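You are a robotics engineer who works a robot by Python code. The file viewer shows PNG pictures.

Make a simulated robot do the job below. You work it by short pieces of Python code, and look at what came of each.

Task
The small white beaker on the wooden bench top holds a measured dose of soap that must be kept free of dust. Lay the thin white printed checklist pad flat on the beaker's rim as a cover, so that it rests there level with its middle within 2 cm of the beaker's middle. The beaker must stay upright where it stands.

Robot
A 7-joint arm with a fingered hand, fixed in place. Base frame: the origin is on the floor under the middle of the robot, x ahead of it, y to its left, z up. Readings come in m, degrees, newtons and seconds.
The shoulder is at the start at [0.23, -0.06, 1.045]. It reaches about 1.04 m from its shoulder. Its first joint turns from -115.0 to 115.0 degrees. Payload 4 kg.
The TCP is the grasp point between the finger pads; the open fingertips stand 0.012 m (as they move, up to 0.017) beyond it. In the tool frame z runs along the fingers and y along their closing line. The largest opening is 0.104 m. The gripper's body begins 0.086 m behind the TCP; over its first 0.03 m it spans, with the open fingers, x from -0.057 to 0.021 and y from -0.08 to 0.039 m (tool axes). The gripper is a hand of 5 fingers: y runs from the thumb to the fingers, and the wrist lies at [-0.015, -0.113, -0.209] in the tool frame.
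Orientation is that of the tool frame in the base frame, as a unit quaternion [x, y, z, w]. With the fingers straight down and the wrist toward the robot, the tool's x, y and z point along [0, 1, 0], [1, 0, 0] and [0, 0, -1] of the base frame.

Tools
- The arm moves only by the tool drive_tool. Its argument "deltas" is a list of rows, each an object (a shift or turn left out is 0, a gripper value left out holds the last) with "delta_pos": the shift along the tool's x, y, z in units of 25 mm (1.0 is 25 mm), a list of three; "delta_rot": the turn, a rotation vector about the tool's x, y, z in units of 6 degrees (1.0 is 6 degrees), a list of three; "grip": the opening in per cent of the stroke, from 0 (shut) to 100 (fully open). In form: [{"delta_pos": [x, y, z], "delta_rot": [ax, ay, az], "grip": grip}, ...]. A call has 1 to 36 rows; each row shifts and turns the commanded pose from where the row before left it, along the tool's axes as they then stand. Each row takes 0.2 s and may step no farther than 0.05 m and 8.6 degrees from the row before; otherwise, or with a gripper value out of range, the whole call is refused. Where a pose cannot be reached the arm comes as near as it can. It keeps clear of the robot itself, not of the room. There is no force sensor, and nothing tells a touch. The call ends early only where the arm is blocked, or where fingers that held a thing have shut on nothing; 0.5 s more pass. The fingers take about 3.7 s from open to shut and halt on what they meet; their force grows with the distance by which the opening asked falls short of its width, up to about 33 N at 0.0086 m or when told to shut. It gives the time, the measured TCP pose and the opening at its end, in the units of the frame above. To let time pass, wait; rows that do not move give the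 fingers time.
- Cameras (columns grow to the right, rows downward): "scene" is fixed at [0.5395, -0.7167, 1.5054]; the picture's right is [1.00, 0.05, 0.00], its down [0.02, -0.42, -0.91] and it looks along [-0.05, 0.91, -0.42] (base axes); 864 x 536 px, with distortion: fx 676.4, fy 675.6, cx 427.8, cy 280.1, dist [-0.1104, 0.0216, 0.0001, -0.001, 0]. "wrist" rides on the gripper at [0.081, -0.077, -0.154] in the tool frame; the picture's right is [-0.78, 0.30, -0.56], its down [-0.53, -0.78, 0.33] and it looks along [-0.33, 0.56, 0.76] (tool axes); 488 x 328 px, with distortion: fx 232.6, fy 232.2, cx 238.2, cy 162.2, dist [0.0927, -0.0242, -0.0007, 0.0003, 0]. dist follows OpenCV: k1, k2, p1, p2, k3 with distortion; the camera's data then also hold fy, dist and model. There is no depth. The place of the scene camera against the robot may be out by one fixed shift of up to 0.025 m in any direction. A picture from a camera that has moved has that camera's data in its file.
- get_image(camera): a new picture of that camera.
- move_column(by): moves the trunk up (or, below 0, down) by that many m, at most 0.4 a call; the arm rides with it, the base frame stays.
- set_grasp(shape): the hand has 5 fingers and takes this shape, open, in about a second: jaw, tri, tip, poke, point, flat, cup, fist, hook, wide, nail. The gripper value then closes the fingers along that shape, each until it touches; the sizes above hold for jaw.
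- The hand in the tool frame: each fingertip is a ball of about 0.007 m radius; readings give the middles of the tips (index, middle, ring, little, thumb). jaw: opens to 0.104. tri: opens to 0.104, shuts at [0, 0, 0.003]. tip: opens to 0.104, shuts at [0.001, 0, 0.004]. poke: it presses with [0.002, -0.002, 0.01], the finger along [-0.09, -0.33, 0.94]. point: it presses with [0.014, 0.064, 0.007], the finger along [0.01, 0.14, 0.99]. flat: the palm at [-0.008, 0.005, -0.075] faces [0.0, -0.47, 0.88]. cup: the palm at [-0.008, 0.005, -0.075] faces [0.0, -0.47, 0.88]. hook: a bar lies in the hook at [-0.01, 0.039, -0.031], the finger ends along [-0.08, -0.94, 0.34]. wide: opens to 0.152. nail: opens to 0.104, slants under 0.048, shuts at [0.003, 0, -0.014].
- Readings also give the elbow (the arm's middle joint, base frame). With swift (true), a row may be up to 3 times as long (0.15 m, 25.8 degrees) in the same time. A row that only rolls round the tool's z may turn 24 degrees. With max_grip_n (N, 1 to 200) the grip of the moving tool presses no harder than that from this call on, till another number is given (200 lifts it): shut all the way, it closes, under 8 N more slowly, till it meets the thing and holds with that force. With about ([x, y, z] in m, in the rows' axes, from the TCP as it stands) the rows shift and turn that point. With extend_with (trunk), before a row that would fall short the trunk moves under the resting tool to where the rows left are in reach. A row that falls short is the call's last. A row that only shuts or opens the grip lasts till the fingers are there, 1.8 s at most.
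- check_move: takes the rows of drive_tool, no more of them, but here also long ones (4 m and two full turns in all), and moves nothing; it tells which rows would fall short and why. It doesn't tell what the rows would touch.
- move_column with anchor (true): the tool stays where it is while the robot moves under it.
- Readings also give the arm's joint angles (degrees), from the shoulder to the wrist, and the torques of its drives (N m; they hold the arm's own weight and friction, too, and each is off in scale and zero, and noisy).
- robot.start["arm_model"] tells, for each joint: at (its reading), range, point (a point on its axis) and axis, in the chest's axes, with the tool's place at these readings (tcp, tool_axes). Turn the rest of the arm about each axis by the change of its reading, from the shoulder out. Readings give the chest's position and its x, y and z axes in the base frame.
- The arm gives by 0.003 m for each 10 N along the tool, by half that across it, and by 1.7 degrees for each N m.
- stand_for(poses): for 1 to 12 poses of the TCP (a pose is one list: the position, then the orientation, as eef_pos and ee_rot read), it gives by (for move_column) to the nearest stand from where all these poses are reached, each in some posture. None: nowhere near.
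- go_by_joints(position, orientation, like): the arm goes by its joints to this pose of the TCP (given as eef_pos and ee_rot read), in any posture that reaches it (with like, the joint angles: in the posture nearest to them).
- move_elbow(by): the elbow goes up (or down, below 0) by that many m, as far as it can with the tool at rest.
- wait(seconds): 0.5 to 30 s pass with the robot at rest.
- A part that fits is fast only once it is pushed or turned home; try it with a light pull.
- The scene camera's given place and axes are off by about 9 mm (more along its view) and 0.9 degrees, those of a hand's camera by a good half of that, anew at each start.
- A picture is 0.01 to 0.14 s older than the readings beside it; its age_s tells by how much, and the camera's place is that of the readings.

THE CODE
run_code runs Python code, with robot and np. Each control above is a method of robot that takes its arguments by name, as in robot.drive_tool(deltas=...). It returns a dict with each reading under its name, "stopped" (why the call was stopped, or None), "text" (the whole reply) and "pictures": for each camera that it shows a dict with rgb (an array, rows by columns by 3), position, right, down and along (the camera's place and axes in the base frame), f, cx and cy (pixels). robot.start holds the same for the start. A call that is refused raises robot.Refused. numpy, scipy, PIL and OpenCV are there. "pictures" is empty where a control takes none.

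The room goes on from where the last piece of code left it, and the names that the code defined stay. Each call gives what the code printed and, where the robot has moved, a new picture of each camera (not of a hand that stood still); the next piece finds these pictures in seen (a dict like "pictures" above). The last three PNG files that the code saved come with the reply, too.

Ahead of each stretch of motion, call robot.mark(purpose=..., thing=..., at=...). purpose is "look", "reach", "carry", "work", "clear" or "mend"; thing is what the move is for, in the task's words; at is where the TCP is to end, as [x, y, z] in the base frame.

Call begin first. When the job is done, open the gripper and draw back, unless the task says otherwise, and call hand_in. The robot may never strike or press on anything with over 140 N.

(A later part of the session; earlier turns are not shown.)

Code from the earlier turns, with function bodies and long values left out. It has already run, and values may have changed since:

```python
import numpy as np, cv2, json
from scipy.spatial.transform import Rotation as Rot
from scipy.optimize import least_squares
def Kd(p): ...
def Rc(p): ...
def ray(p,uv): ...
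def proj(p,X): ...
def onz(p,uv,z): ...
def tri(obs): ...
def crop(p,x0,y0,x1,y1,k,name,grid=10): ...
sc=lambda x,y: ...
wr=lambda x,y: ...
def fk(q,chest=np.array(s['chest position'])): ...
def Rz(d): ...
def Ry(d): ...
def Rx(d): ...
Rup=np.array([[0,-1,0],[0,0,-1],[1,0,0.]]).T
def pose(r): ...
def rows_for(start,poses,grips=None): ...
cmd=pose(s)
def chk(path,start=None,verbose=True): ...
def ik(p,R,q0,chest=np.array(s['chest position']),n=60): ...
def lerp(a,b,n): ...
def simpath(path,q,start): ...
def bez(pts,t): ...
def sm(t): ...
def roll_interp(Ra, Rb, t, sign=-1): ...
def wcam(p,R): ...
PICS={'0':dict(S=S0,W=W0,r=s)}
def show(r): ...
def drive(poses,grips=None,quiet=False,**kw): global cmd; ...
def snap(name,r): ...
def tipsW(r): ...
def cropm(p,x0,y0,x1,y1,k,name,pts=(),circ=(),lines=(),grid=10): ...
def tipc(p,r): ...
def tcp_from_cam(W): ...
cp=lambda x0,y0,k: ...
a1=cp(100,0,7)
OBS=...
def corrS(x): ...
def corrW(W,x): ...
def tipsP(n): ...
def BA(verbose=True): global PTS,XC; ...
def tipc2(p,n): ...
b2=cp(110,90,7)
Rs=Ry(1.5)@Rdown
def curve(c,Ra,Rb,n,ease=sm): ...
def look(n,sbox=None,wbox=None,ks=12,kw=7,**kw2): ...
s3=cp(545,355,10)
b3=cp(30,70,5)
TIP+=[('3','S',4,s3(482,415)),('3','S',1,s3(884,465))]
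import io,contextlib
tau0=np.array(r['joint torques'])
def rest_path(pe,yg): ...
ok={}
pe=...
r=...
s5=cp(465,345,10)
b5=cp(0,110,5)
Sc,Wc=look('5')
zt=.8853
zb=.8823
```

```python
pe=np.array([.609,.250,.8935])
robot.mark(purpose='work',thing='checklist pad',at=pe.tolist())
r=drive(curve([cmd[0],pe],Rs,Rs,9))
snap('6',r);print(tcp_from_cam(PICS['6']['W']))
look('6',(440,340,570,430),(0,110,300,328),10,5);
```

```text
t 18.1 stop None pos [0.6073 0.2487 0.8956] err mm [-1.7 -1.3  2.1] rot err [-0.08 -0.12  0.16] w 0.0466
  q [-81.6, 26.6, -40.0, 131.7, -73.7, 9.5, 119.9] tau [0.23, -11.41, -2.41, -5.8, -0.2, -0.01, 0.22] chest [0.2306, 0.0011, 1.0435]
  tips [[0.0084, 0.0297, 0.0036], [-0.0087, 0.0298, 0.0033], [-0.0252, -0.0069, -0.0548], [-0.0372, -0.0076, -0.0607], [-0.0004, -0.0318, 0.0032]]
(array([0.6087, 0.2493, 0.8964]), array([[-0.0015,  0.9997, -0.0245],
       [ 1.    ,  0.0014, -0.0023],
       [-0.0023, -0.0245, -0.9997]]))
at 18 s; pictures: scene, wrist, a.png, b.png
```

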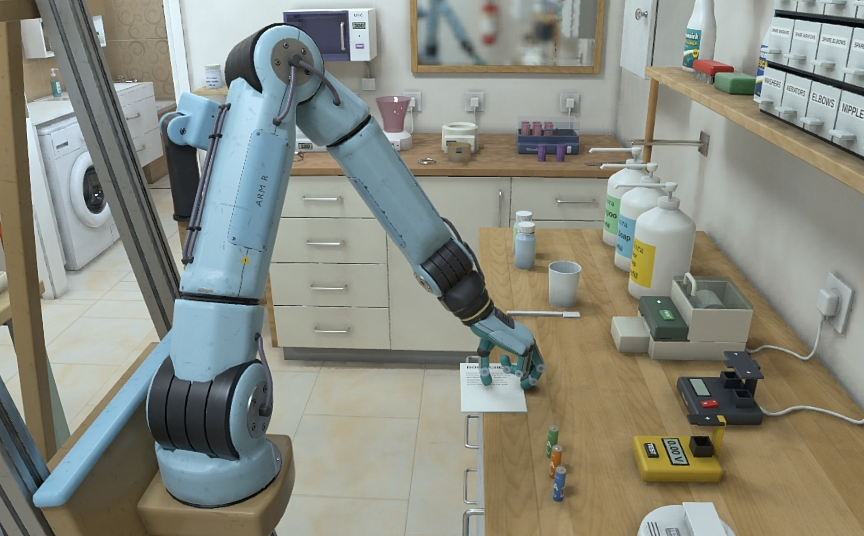

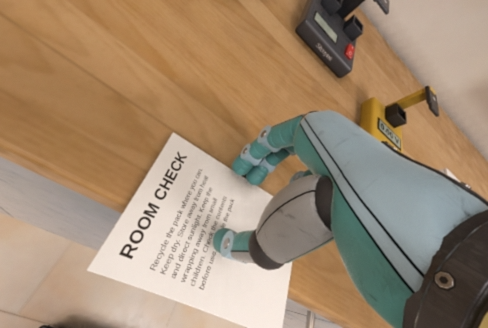

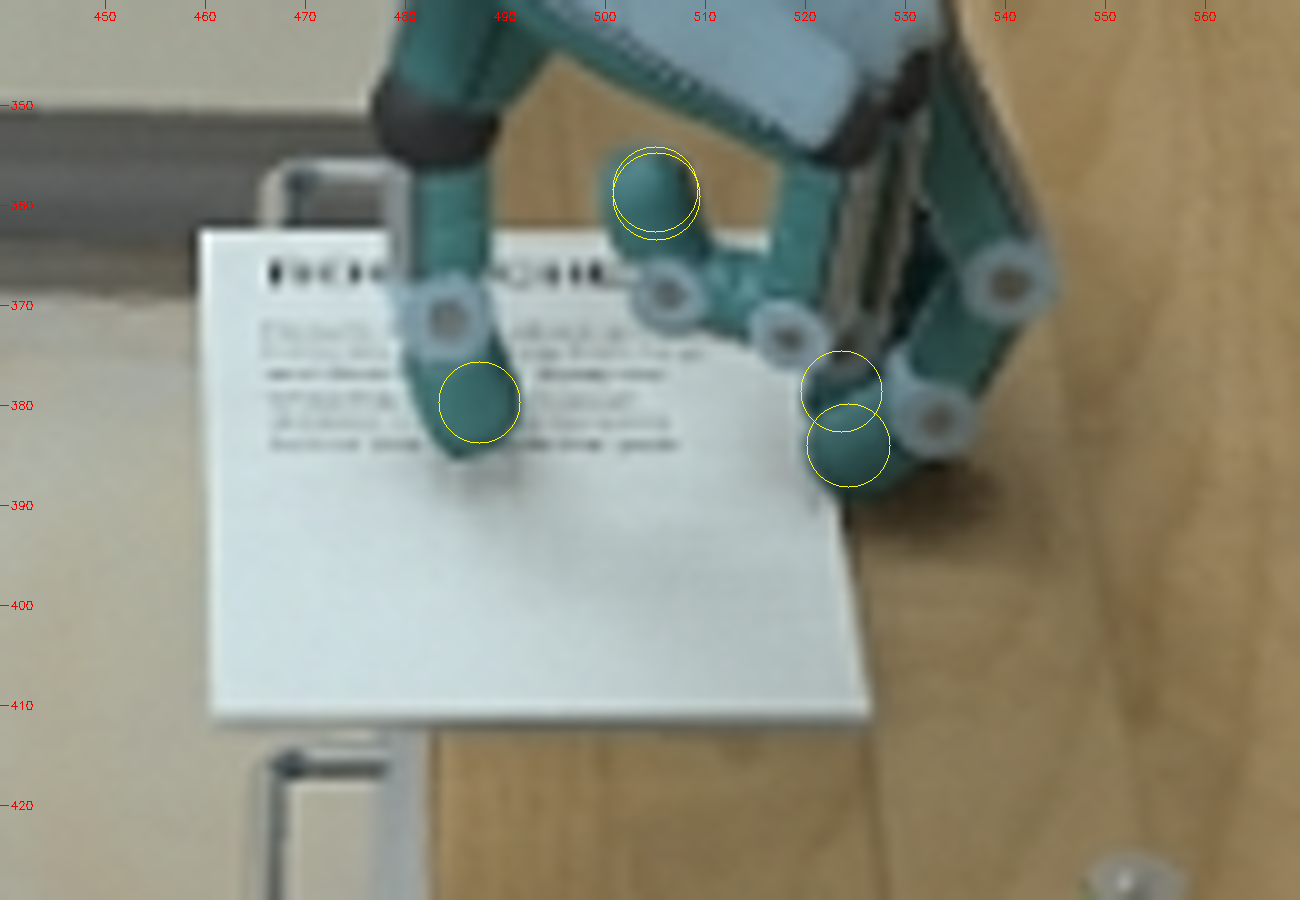

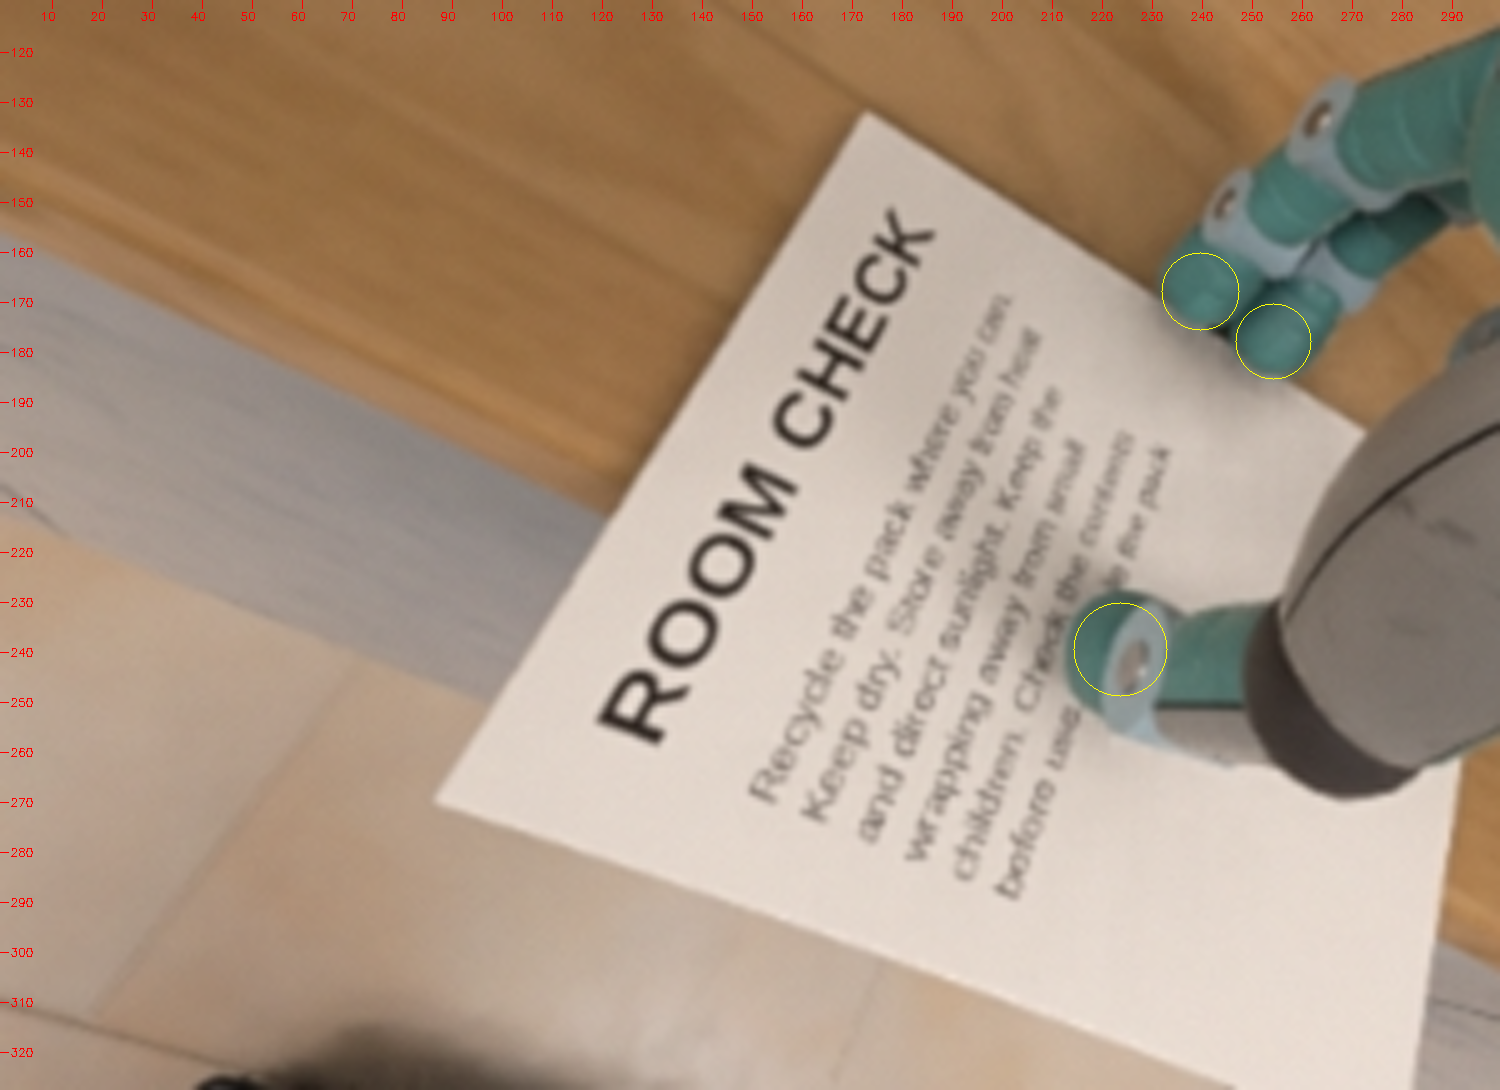

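```python
s6=cp(440,340,10)
Sc,Wc=look('6')
print('pad W',[onz(Wc,b5(*u),zt) for u in [(432,800),(865,109),(1236,1089),(1413,1089)]])
print('pad S',[onz(Sc,s6(*u),zt) for u in [(199,229),(210,713),(872,714)]])
print('edge W',[onz(Wc,b5(*u),zb) for u in [(0,165),(640,455)]],'edge S',onz(Sc,s6(430,800),zb))
HS=np.array([[0,-.032,.003,.009],[.003,-.037,-.015,.011],[.008,-.04,-.05,.014],[.008,-.035,-.085,.02],
 [.009,.031,.004,.009],[.01,.043,-.006,.01],[.012,.053,-.03,.012],[.012,.025,-.075,.015],
 [-.008,.031,.004,.009],[-.008,.045,-.006,.01],[-.008,.058,-.03,.012],[-.008,.028,-.075,.015],
 [-.028,.022,-.025,.011],[-.026,-.003,-.033,.01],[-.047,.015,-.035,.011],[-.047,.015,-.075,.014],
 [-.018,-.03,-.105,.04],[-.015,-.07,-.15,.045],[-.015,-.113,-.209,.06],[.081,-.077,-.154,.035]])
def boxd(X,lo,hi): return np.linalg.norm(np.maximum(0,np.maximum(np.array(lo)-X,X-np.array(hi))),axis=1)
def clear(p,R):
    X=p+HS[:,:3]@R.T
    return (boxd(X,[.531,.17,.882],[.64,.322,.886])-HS[:,3]).min(),(boxd(X,[.568,-1,0],[1.2,1.1,.8823])-HS[:,3]).min()
def resample(f,n,prof=None,wrot=0.2):
    T=np.linspace(0,1,300);P=[f(t) for t in T]
    d=[np.hypot(np.linalg.norm(b[0]-a[0]),wrot*Rot.from_matrix(a[1].T@b[1]).magnitude()) for a,b in zip(P,P[1:])]
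    S=np.r_[0,np.cumsum(d)];S/=S[-1]
    v=np.array([min(1,(i+.6)/3.,(n-i-.4)/3.) for i in range(n)]);u=np.cumsum(v)/v.sum()
    return [f(t) for t in np.interp(u,S,T)]
def steps(path):
    P=[cmd]+path
    return max(np.linalg.norm(b[0]-a[0]) for a,b in zip(P,P[1:])),max(np.degrees(Rot.from_matrix(a[1].T@b[1]).magnitude()) for a,b in zip(P,P[1:]))
yg=.292
pre=np.array([.503,yg,.885])
c2=[cmd[0],cmd[0]+[0.012,0,.065],[.465,yg,.96],pre]
f=lambda t:(bez(c2,t),roll_interp(Rs,Rup,sm((t-.05)/.95)))
path=resample(f,30)
print(steps(path))
for pp in path: print(pp[0],np.round(clear(*pp),3))
tail=[([.546,yg,.885],Rup),([.56,yg,1.0],Rup),([.70,.625,1.0],Rz(0)@Rup),([.70,.625,.96],Rz(0)@Rup)]
chk(path+tail)
simpath(path[2::3]+tail,r['joint angles'],cmd)
```

```text
pad W [array([0.5305, 0.3169, 0.8853]), array([0.6343, 0.3207, 0.8853]), array([0.5342, 0.2024, 0.8853]), array([0.5435, 0.1695, 0.8853])]
pad S [array([0.5283, 0.317 , 0.8853]), array([0.533 , 0.17  , 0.8853]), array([0.6382, 0.1737, 0.8853])]
edge W [array([0.5696, 0.3883, 0.8823]), array([0.5725, 0.3194, 0.8823])] edge S [0.5679 0.1524 0.8823]
(np.float64(0.01192491596764182), np.float64(6.981813669201364))
[0.6096 0.2501 0.8984] [-0.001  0.002]
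[0.6082 0.2511 0.9102] [0.01  0.014]
[0.6035 0.2528 0.9195] [0.019 0.023]
[0.5981 0.2547 0.9256] [0.025 0.029]
[0.5927 0.2564 0.9298] [0.028 0.032]
[0.5873 0.2581 0.933 ] [0.031 0.034]
[0.5821 0.2597 0.9354] [0.032 0.036]
[0.5769 0.2614 0.9374] [0.033 0.036]
[0.5717 0.263  0.9389] [0.033 0.036]
[0.5666 0.2646 0.9401] [0.032 0.036]
[0.5616 0.2661 0.9409] [0.031 0.035]
[0.5566 0.2677 0.9414] [0.03  0.034]
[0.5517 0.2693 0.9417] [0.029 0.033]
[0.5468 0.2708 0.9418] [0.027 0.032]
[0.5421 0.2723 0.9415] [0.024 0.032]
[0.5374 0.2739 0.9411] [0.02  0.033]
[0.5327 0.2754 0.9403] [0.017 0.035]
[0.5282 0.2769 0.9393] [0.013 0.037]
[0.5238 0.2784 0.938 ] [0.011 0.038]
[0.5195 0.28   0.9364] [0.011 0.041]
[0.5153 0.2815 0.9345] [0.013 0.043]
[0.5113 0.283  0.9322] [0.013 0.046]
[0.5076 0.2844 0.9293] [0.015 0.048]
[0.5041 0.2859 0.9259] [0.015 0.051]
[0.501  0.2874 0.9216] [0.017 0.053]
[0.4985 0.2889 0.9162] [0.019 0.056]
[0.4971 0.2903 0.9089] [0.021 0.058]
[0.4979 0.2915 0.8991] [0.023 0.057]
[0.5009 0.292  0.8894] [0.026 0.054]
[0.503 0.292 0.885] [0.028 0.052]
    every row is in reach
[0.604 0.253 0.92 ] [-77.  22. -33. 130. -68.  16. 106.] 0.0 elbow [0.29 0.12 1.43] wrist [0.49 0.24 1.13]
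[0.587 0.258 0.933] [-77.  20. -28. 130. -69.  22.  89.] 0.0 elbow [0.29 0.11 1.43] wrist [0.47 0.26 1.14]
[0.572 0.263 0.939] [-79.  19. -25. 130. -72.  26.  74.] 0.0 elbow [0.28 0.11 1.43] wrist [0.45 0.28 1.14]
[0.557 0.268 0.941] [-81.  20. -22. 130. -74.  30.  59.] 0.0 elbow [0.27 0.11 1.43] wrist [0.42 0.29 1.13]
[0.542 0.272 0.942] [-83.  21. -19. 131. -77.  34.  45.] 0.0 elbow [0.26 0.12 1.43] wrist [0.39 0.31 1.12]
[0.528 0.277 0.939] [-85.  23. -17. 132. -79.  37.  31.] 0.0 elbow [0.26 0.14 1.42] wrist [0.36 0.32 1.1 ]
[0.515 0.281 0.935] [-88.  25. -15. 133. -82.  40.  18.] 0.0 elbow [0.25 0.15 1.41] wrist [0.33 0.32 1.08]
[0.504 0.286 0.926] [-90.  28. -13. 135. -84.  43.   4.] 0.0 elbow [0.24 0.17 1.4 ] wrist [0.31 0.32 1.06]
[0.497 0.29  0.909] [-91.  32. -13. 136. -88.  45.  -8.] 0.0 elbow [0.23 0.2  1.38] wrist [0.29 0.31 1.03]
[0.503 0.292 0.885] [-91.  37. -13. 136. -92.  45.  -9.] 0.0 elbow [0.23 0.22 1.36] wrist [0.29 0.31 1.  ]
[0.546 0.292 0.885] [-87.  37. -15. 135. -98.  42.  -9.] 0.0 elbow [0.25 0.23 1.36] wrist [0.34 0.31 1.  ]
[0.56  0.292 1.   ] [-87.  21. -17. 133. -84.  44. -35.] 0.0 elbow [0.25 0.12 1.43] wrist [0.35 0.31 1.11]
[0.7   0.625 1.   ] [-72.  60.  -6.  54. -54.  58. -83.] 0.0 elbow [0.35 0.31 1.22] wrist [0.49 0.64 1.11]
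[0.7   0.625 0.96 ] [-72.  62.  -6.  55. -55.  56. -80.] 0.0 elbow [0.35 0.31 1.21] wrist [0.49 0.64 1.07]
at 18 s; pictures: scene, wrist
```

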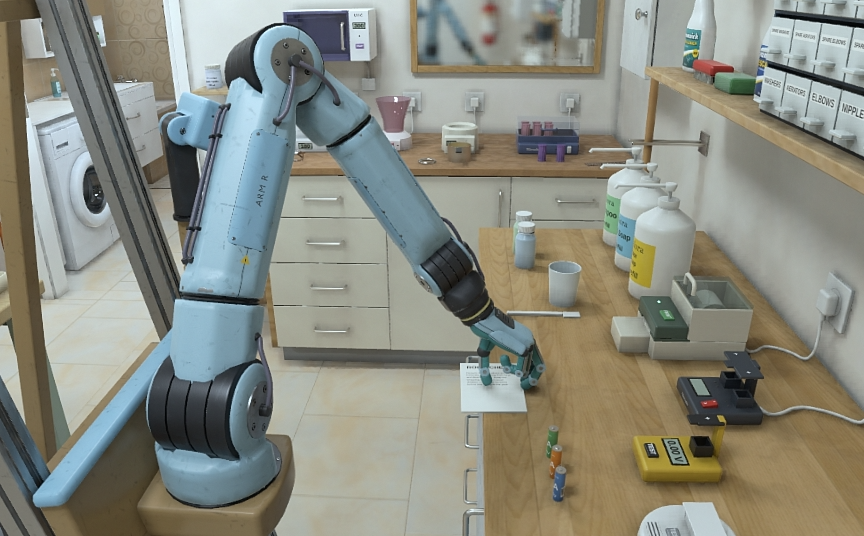

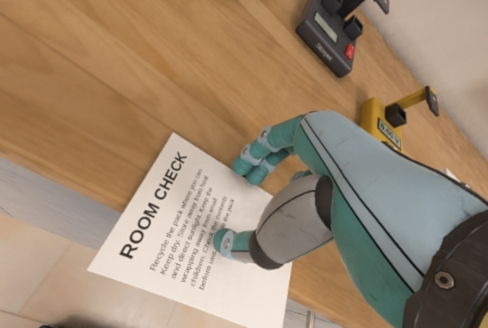

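```python
c2=[cmd[0],cmd[0]+[0.012,0,.07],[.462,yg,.985],pre]
f=lambda t:(bez(c2,t),roll_interp(Rs,Rup,sm((t-.05)/.92)))
path=resample(f,29)
print(steps(path),min(clear(*pp)[0] for pp in path[3:]))
if steps(path)[1]<8.5 and 'every row' in chk(path+tail):
    robot.mark(purpose='reach',thing='checklist pad',at=[0.546,yg,0.885])
    r=drive(path)
    snap('7',r);print(tcp_from_cam(PICS['7']['W']))
    look('7',(380,320,540,430),(60,0,360,260),8,5);
```

```text
(np.float64(0.014639592293184183), np.float64(7.408310372785049)) 0.021192880270266626
    every row is in reach
t 24.5 stop None pos [0.5029 0.2911 0.8856] err mm [-0.1 -0.9  0.6] rot err [-0.    0.11 -0.11] w 0.0462
  q [-79.6, 35.5, 0.7, 136.4, -93.5, 52.4, -10.3] tau [0.7, -14.76, -0.36, -3.3, -0.42, 0.99, 0.23] chest [0.2304, 0.0013, 1.0438]
  tips [[0.0084, 0.0297, 0.0036], [-0.0088, 0.0304, 0.0034], [-0.0252, -0.0069, -0.0548], [-0.0372, -0.0076, -0.0607], [0.0001, -0.0308, 0.0027]]
(array([0.5022, 0.2926, 0.8838]), array([[-0.0034, -0.0042,  1.    ],
       [-1.    , -0.0025, -0.0034],
       [ 0.0025, -1.    , -0.0042]]))
at 24 s; pictures: scene, wrist, a.png, b.png
```

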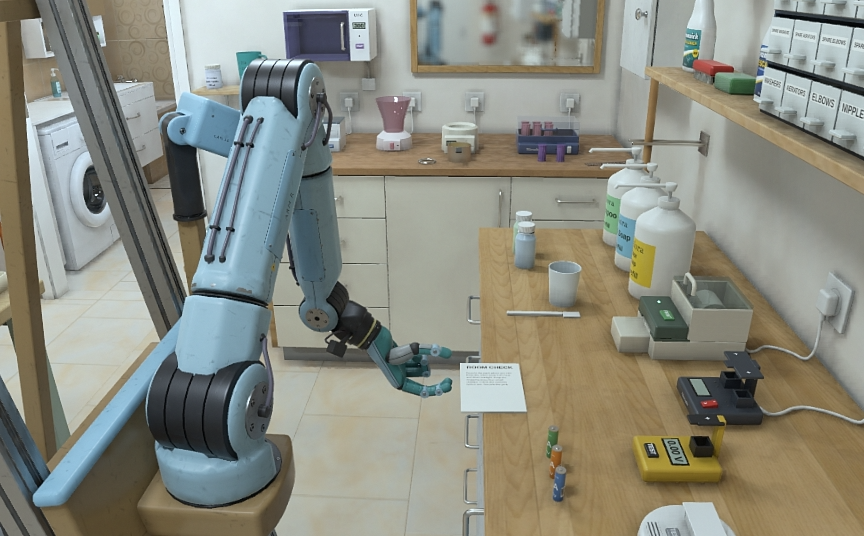

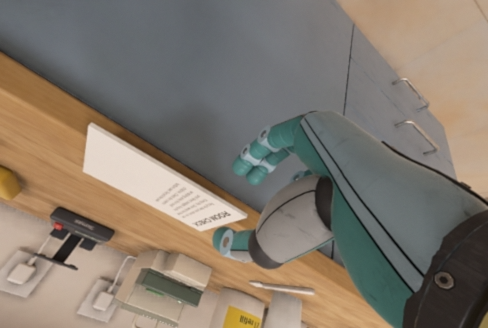

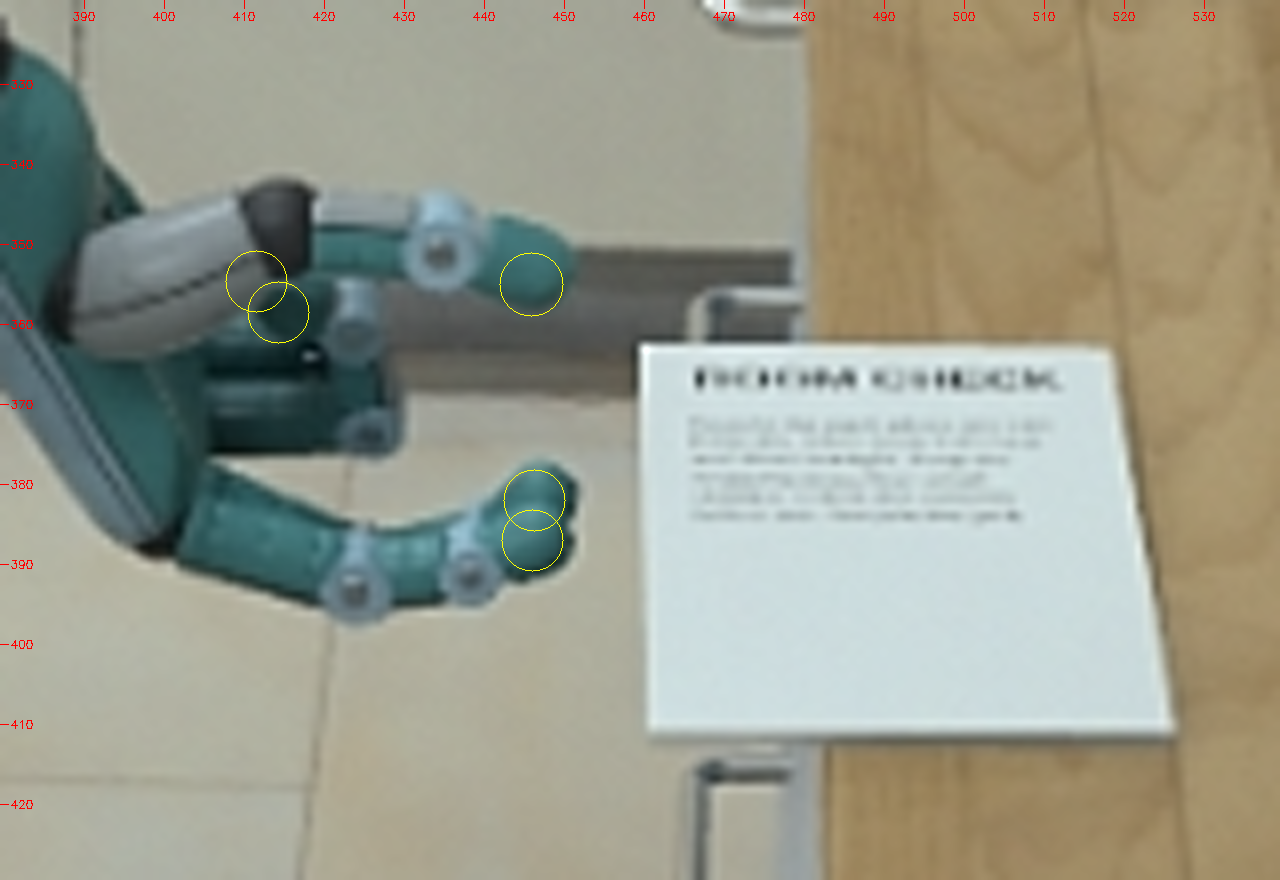

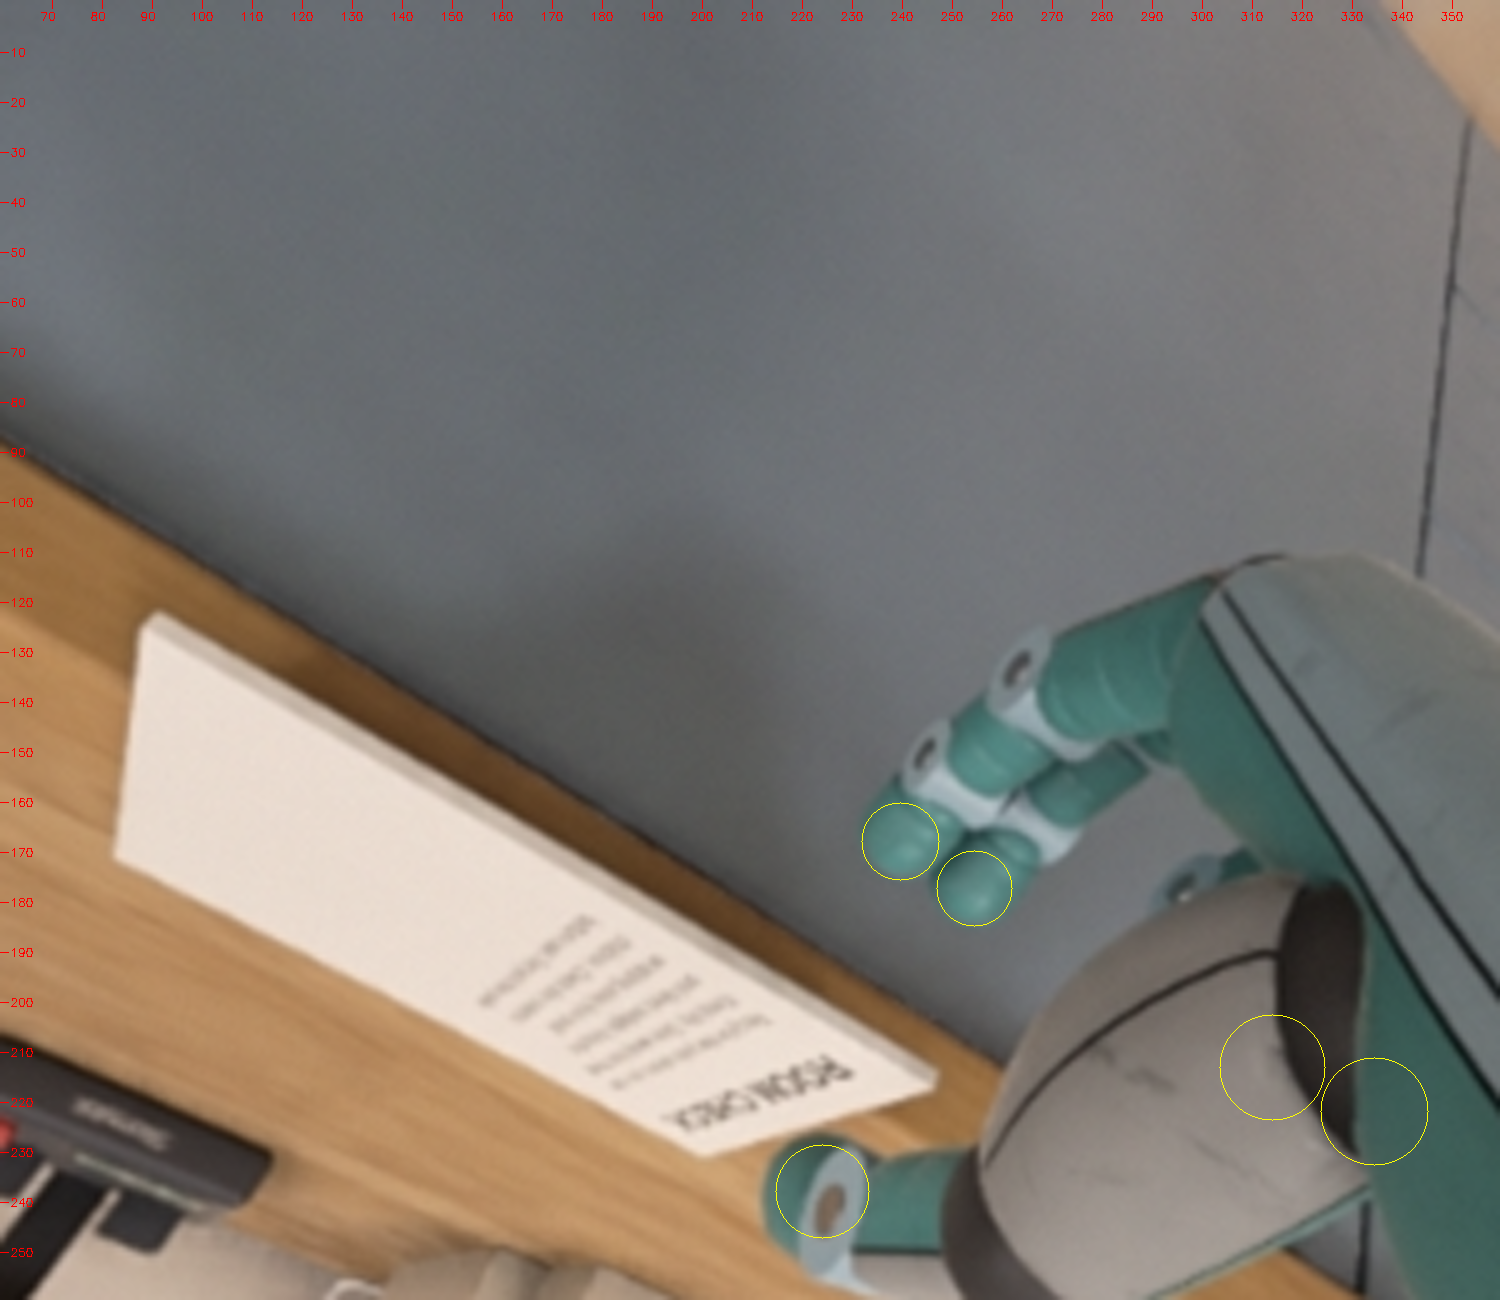

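```python
s7=cp(380,320,8);b7=cp(60,0,5)
OBS['rFL']=[('S',s7(638,343)),('6',b5(432,800)),('7',b7(934,1090))]
OBS['rFR']=[('S',s7(1112,346)),('6',b5(865,109)),('7',b7(705,1159))]
OBS['rNR']=[('S',s7(1177,733)),('7',b7(113,858))]
OBS['rNL']=[('S',s7(648,732)),('7',b7(141,628))]
TIP+=[('7','S',4,s7(535,270)),('7','S',0,s7(537,540)),('7','S',1,s7(541,497))]
BA()
C=np.array([PTS[k] for k in('rFL','rFR','rNR','rNL')]);print([np.linalg.norm(C[i]-C[(i+1)%4]).round(4) for i in range(4)],C.mean(0))
Sc,Wc=look('7')
print('W7 on z',[onz(Wc,b7(*u),.8853) for u in [(934,1090),(705,1159),(113,858),(141,628)]])
o,v=ray(Wc,b7(159,609));print('lower corner',o+v*(PTS['rNL'][0]-o[0])/v[0])
# beaker rim: outer edge points
sB=cp(530,250,14)
rimS=[sB(*u) for u in [(255,220),(290,183),(360,158),(450,148),(550,152),(640,175),(700,212),(722,255),(700,298),(630,328),(530,339),(430,329),(340,303),(280,268)]]
rimW=[a1(*u) for u in [(119,20),(135,70),(170,128),(220,170),(280,200),(340,212),(390,202),(418,160),(410,105),(380,55),(335,5)]]
def circ(c,rad,n=120):
    a=np.linspace(0,2*np.pi,n);return np.c_[c[0]+rad*np.cos(a),c[1]+rad*np.sin(a),np.full(n,c[2])]
def fitrim(sets):
    def res(x):
        out=[]
        for cam,pts in sets:
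            U=proj(cam,circ(x[:3],x[3],720)).astype(np.float32)
            out+=[cv2.pointPolygonTest(U.reshape(-1,1,2),(float(u[0]),float(u[1])),True) for u in pts]
        return np.array(out)
    sol=least_squares(res,[.745,.585,.96,.034],diff_step=1e-3,x_scale=.01);print('rim',sol.x,'rms',np.sqrt(np.mean(sol.fun**2)));return sol.x
RIM=fitrim([(corrS(XC),rimS),(corrW(PICS['1']['W'],XC),rimW)])
print('base',onz(Sc,(548.7,300),zb),onz(Sc,(575,301),zb),onz(Sc,(562,307),zb))
cropm(Sc,530,250,600,325,12,'a.png',lines=[proj(Sc,circ(RIM[:3],RIM[3])),proj(Sc,circ([*RIM[:2],zb],.0275))])
```

```text
S shift [ 0.0037 -0.0009  0.0192] rot [-0.152   0.6698  0.4687] W shift [ 0.0011 -0.0042 -0.0004] rot [ 0.3246 -0.7516 -0.7913] cost 52.11713524624952 114
led [0.9061 0.4494 0.9473] [1.8 1.4 1.5]
sp1 [0.7696 0.531  0.8809] [1.8 1.4 1.9]
sp2 [0.7697 0.5098 0.8799] [1.7 1.4 1.8]
sp3 [0.7361 0.531  0.8805] [1.7 1.3 1.8]
sp4 [0.7356 0.5103 0.8798] [1.7 1.3 1.8]
spe [0.6205 0.5199 0.8808] [1.4 1.2 1.8]
t1 [0.8217 0.4517 0.9113] [1.6 1.3 1.6]
t2 [0.8214 0.3737 0.9117] [1.4 1.3 1.4]
feed [0.906  0.3894 0.9503] [1.6 1.4 1.4]
lcd [0.9246 0.221  0.9045] [1.2 0.8 1. ]
box [0.9377 0.3514 0.9818] [1.5 1.5 1.3]
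plus [0.9778 0.2326 0.9623] [1.3 0.9 0.9]
pFL [0.6379 0.2743 0.883 ] [1.  1.7 1.4]
pFR [0.744  0.2748 0.8826] [1.1 1.3 1.3]
pNR [0.744  0.127  0.8842] [1.  1.5 1.5]
plus2 [0.9783 0.1763 0.9625] [1.2 1.  0.8]
lcdA [0.9147 0.2464 0.9046] [1.3 0.8 1.1]
lcdB [0.9345 0.2455 0.9051] [1.3 0.9 1.1]
lcdC [0.9337 0.1958 0.9053] [1.1 0.7 0.9]
lcdD [0.9135 0.1957 0.9053] [1.1 0.7 0.9]
t3 [0.8224 0.3734 0.8788] [1.3 0.9 1.4]
qFR [0.7993 0.2779 0.8839] [0.9 0.5 1.2]
qNR [0.8024 0.1299 0.8848] [0.8 0.8 1. ]
qFL [0.6944 0.2757 0.884 ] [0.4 0.4 1.1]
rFL [0.5288 0.318  0.8819] [0.5 0.4 0.6]
rFR [0.6345 0.3223 0.8822] [0.8 0.5 0.7]
rNR [0.6379 0.1747 0.883 ] [1.1 0.7 0.7]
rNL [0.5324 0.1711 0.8829] [1.1 0.5 0.7]
  res ('t1', '0') [ 0.4 -1.8]
  res ('rFL', '7') [-1.8  0.3]
  res ('rFR', '7') [-1.7  0.5]
  res ('tip', '0', 'S', 2) [-1.9  0.5]
  res ('tip', '1', 'S', 4) [ 1.6 -1.1]
  res ('tip', '0', 'W', 4) [ 0.9 -3.8]
  res ('tip', '1', 'W', 4) [ 3.  -1.8]
  res ('tip', '2', 'S', 1) [-0.2 -1.6]
  res ('tip', '2', 'W', 4) [ 1.5 -0.2]
  res ('tip', '7', 'S', 4) [-0.3  1.7]
[np.float64(0.1057), np.float64(0.1477), np.float64(0.1056), np.float64(0.147)] [0.5834 0.2465 0.8825]
W7 on z [array([0.5201, 0.3138, 0.8853]), array([0.621 , 0.3182, 0.8853]), array([0.6292, 0.1756, 0.8853]), array([0.5269, 0.1722, 0.8853])]
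lower corner [0.5324 0.1709 0.8788]
rim [0.7424 0.5889 0.9557 0.0351] rms 0.36617311701899374
base [0.7126 0.5782 0.8823] [0.7681 0.5754 0.8823] [0.7371 0.5463 0.8823]
at 24 s; pictures: a.png
```

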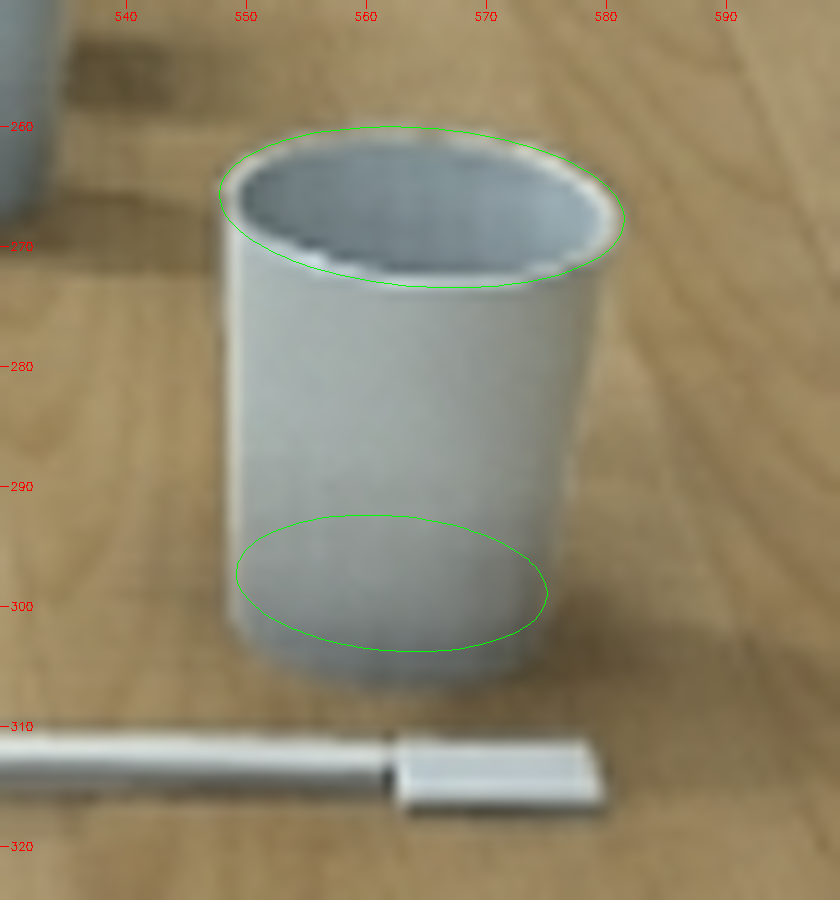

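```python
G=np.array([.546,.2962,.8825])
robot.mark(purpose='reach',thing='checklist pad',at=G.tolist())
path=curve([cmd[0],G],Rup,Rup,7)
grips=[42,38,34,30,26,22,18]
path+=[(G,Rup)]*3;grips+=[0,None,None]
r=drive(path,grips)
snap('8',r);print(tcp_from_cam(PICS['8']['W']))
look('8',(400,320,560,430),(20,60,320,280),8,5);
```

```text
t 28.0 stop None pos [0.5449 0.2946 0.8826] err mm [-1.1 -1.6  0.1] rot err [-0.06  0.17 -0.17] w 0.0011
  q [-75.6, 36.4, -1.8, 134.3, -98.4, 49.9, -11.5] tau [0.08, -15.51, -0.54, -3.53, -0.28, 1.18, 0.13] chest [0.2305, 0.0013, 1.0438]
  tips [[0.0073, 0.0028, 0.0033], [-0.0084, 0.0024, 0.0027], [-0.0248, -0.0067, -0.0625], [-0.036, -0.0077, -0.0676], [0.0014, -0.0101, 0.0009]]
(array([0.5426, 0.2952, 0.8819]), array([[-0.0034, -0.0033,  1.    ],
       [-1.    , -0.0025, -0.0034],
       [ 0.0025, -1.    , -0.0032]]))
at 28 s; pictures: scene, wrist, a.png, b.png
```

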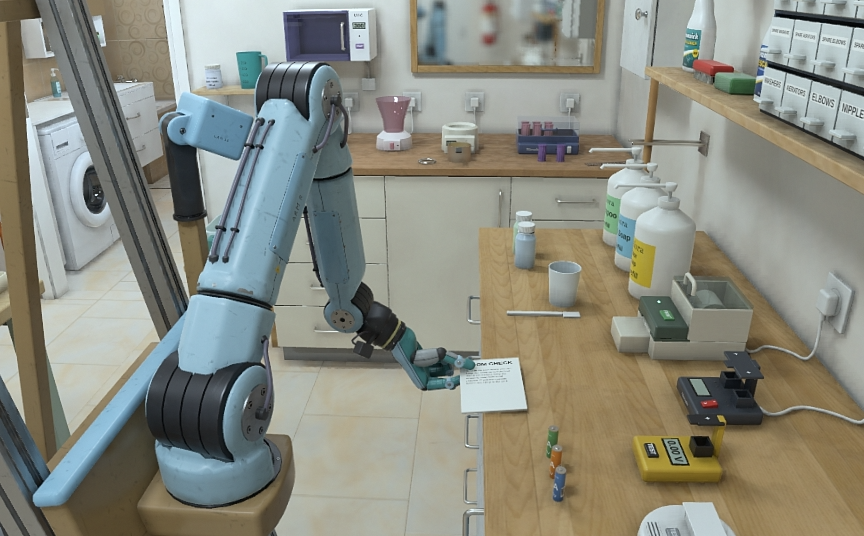

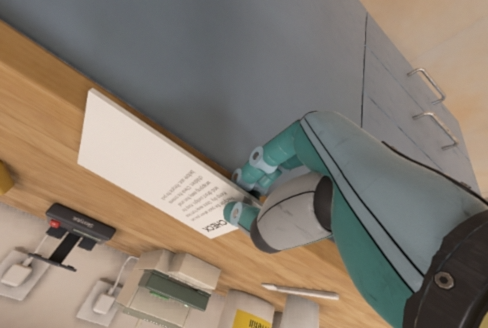

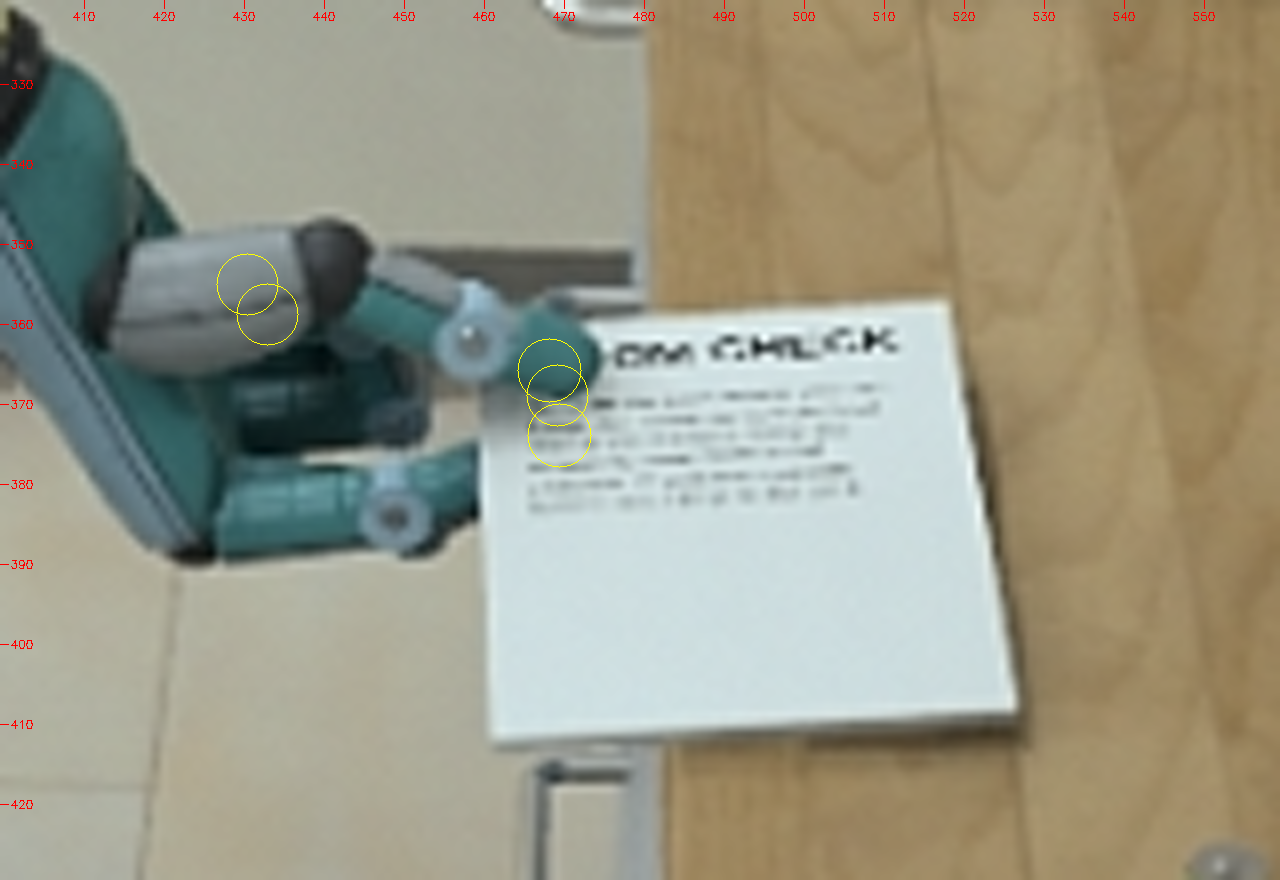

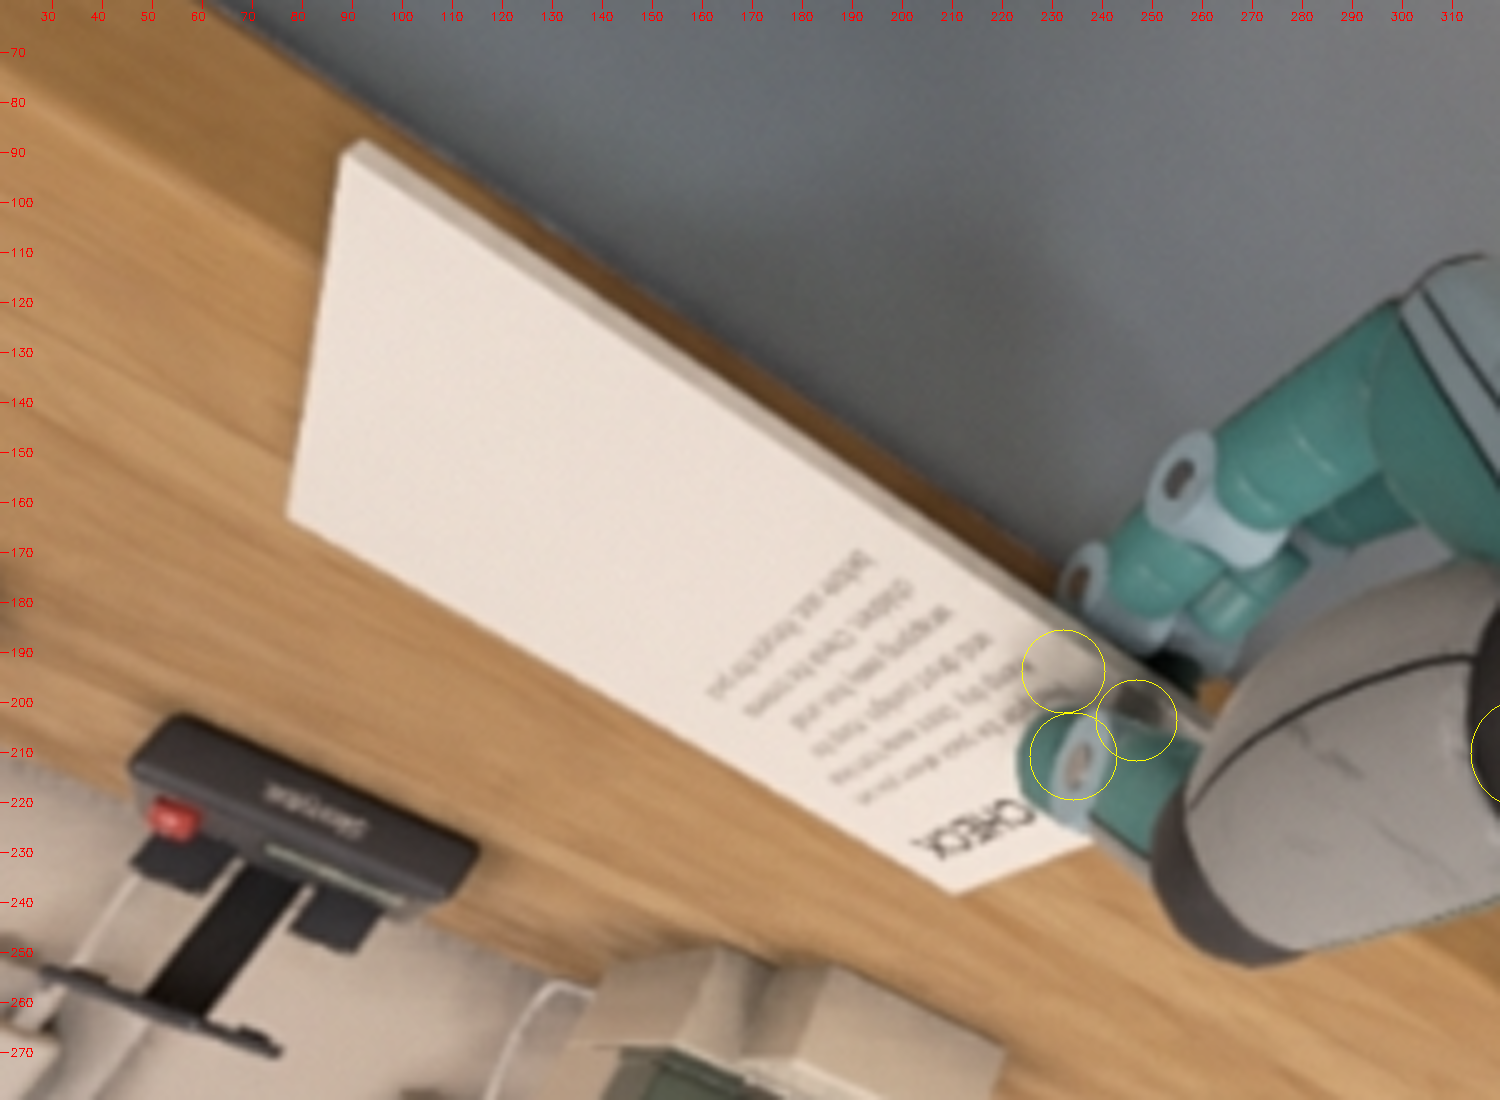

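```python
robot.mark(purpose='carry',thing='checklist pad',at=[0.70,0.635,0.957])
M=np.array([.578,.385,.978])
path=curve([cmd[0],cmd[0]+[0,0,.06],[.555,.33,.965],M],Rup,Rup,12)
print(steps(path))
if 'every row' in chk(path+[([.70,.635,.98],Rup),([.70,.635,.955],Rup)]):
    r=drive(path)
    snap('9',r);print(tcp_from_cam(PICS['9']['W']))
    look('9',(440,250,600,370),(20,60,340,328),8,5,lines=[circ(RIM[:3],RIM[3])],tips=False);
```

```text
(np.float64(0.016864203207128628), np.float64(0.0))
    every row is in reach
t 30.8 stop None pos [0.5771 0.3838 0.9791] err mm [-0.9 -1.2  1.1] rot err [-0.    0.23 -0.23] w 0.0006
  q [-73.5, 29.9, -0.1, 118.2, -80.5, 50.7, -40.7] tau [-0.05, -16.16, -0.17, -7.32, -0.84, 0.92, 0.09] chest [0.2305, 0.0014, 1.0438]
  tips [[0.0073, 0.0028, 0.0033], [-0.0095, 0.0019, 0.0012], [-0.0252, -0.0049, -0.066], [-0.0372, -0.0058, -0.07], [0.0014, -0.0101, 0.0009]]
(array([0.5751, 0.3841, 0.9775]), array([[-0.0044, -0.0056,  1.    ],
       [-1.    , -0.0022, -0.0044],
       [ 0.0022, -1.    , -0.0056]]))
at 31 s; pictures: scene, wrist, a.png, b.png
```

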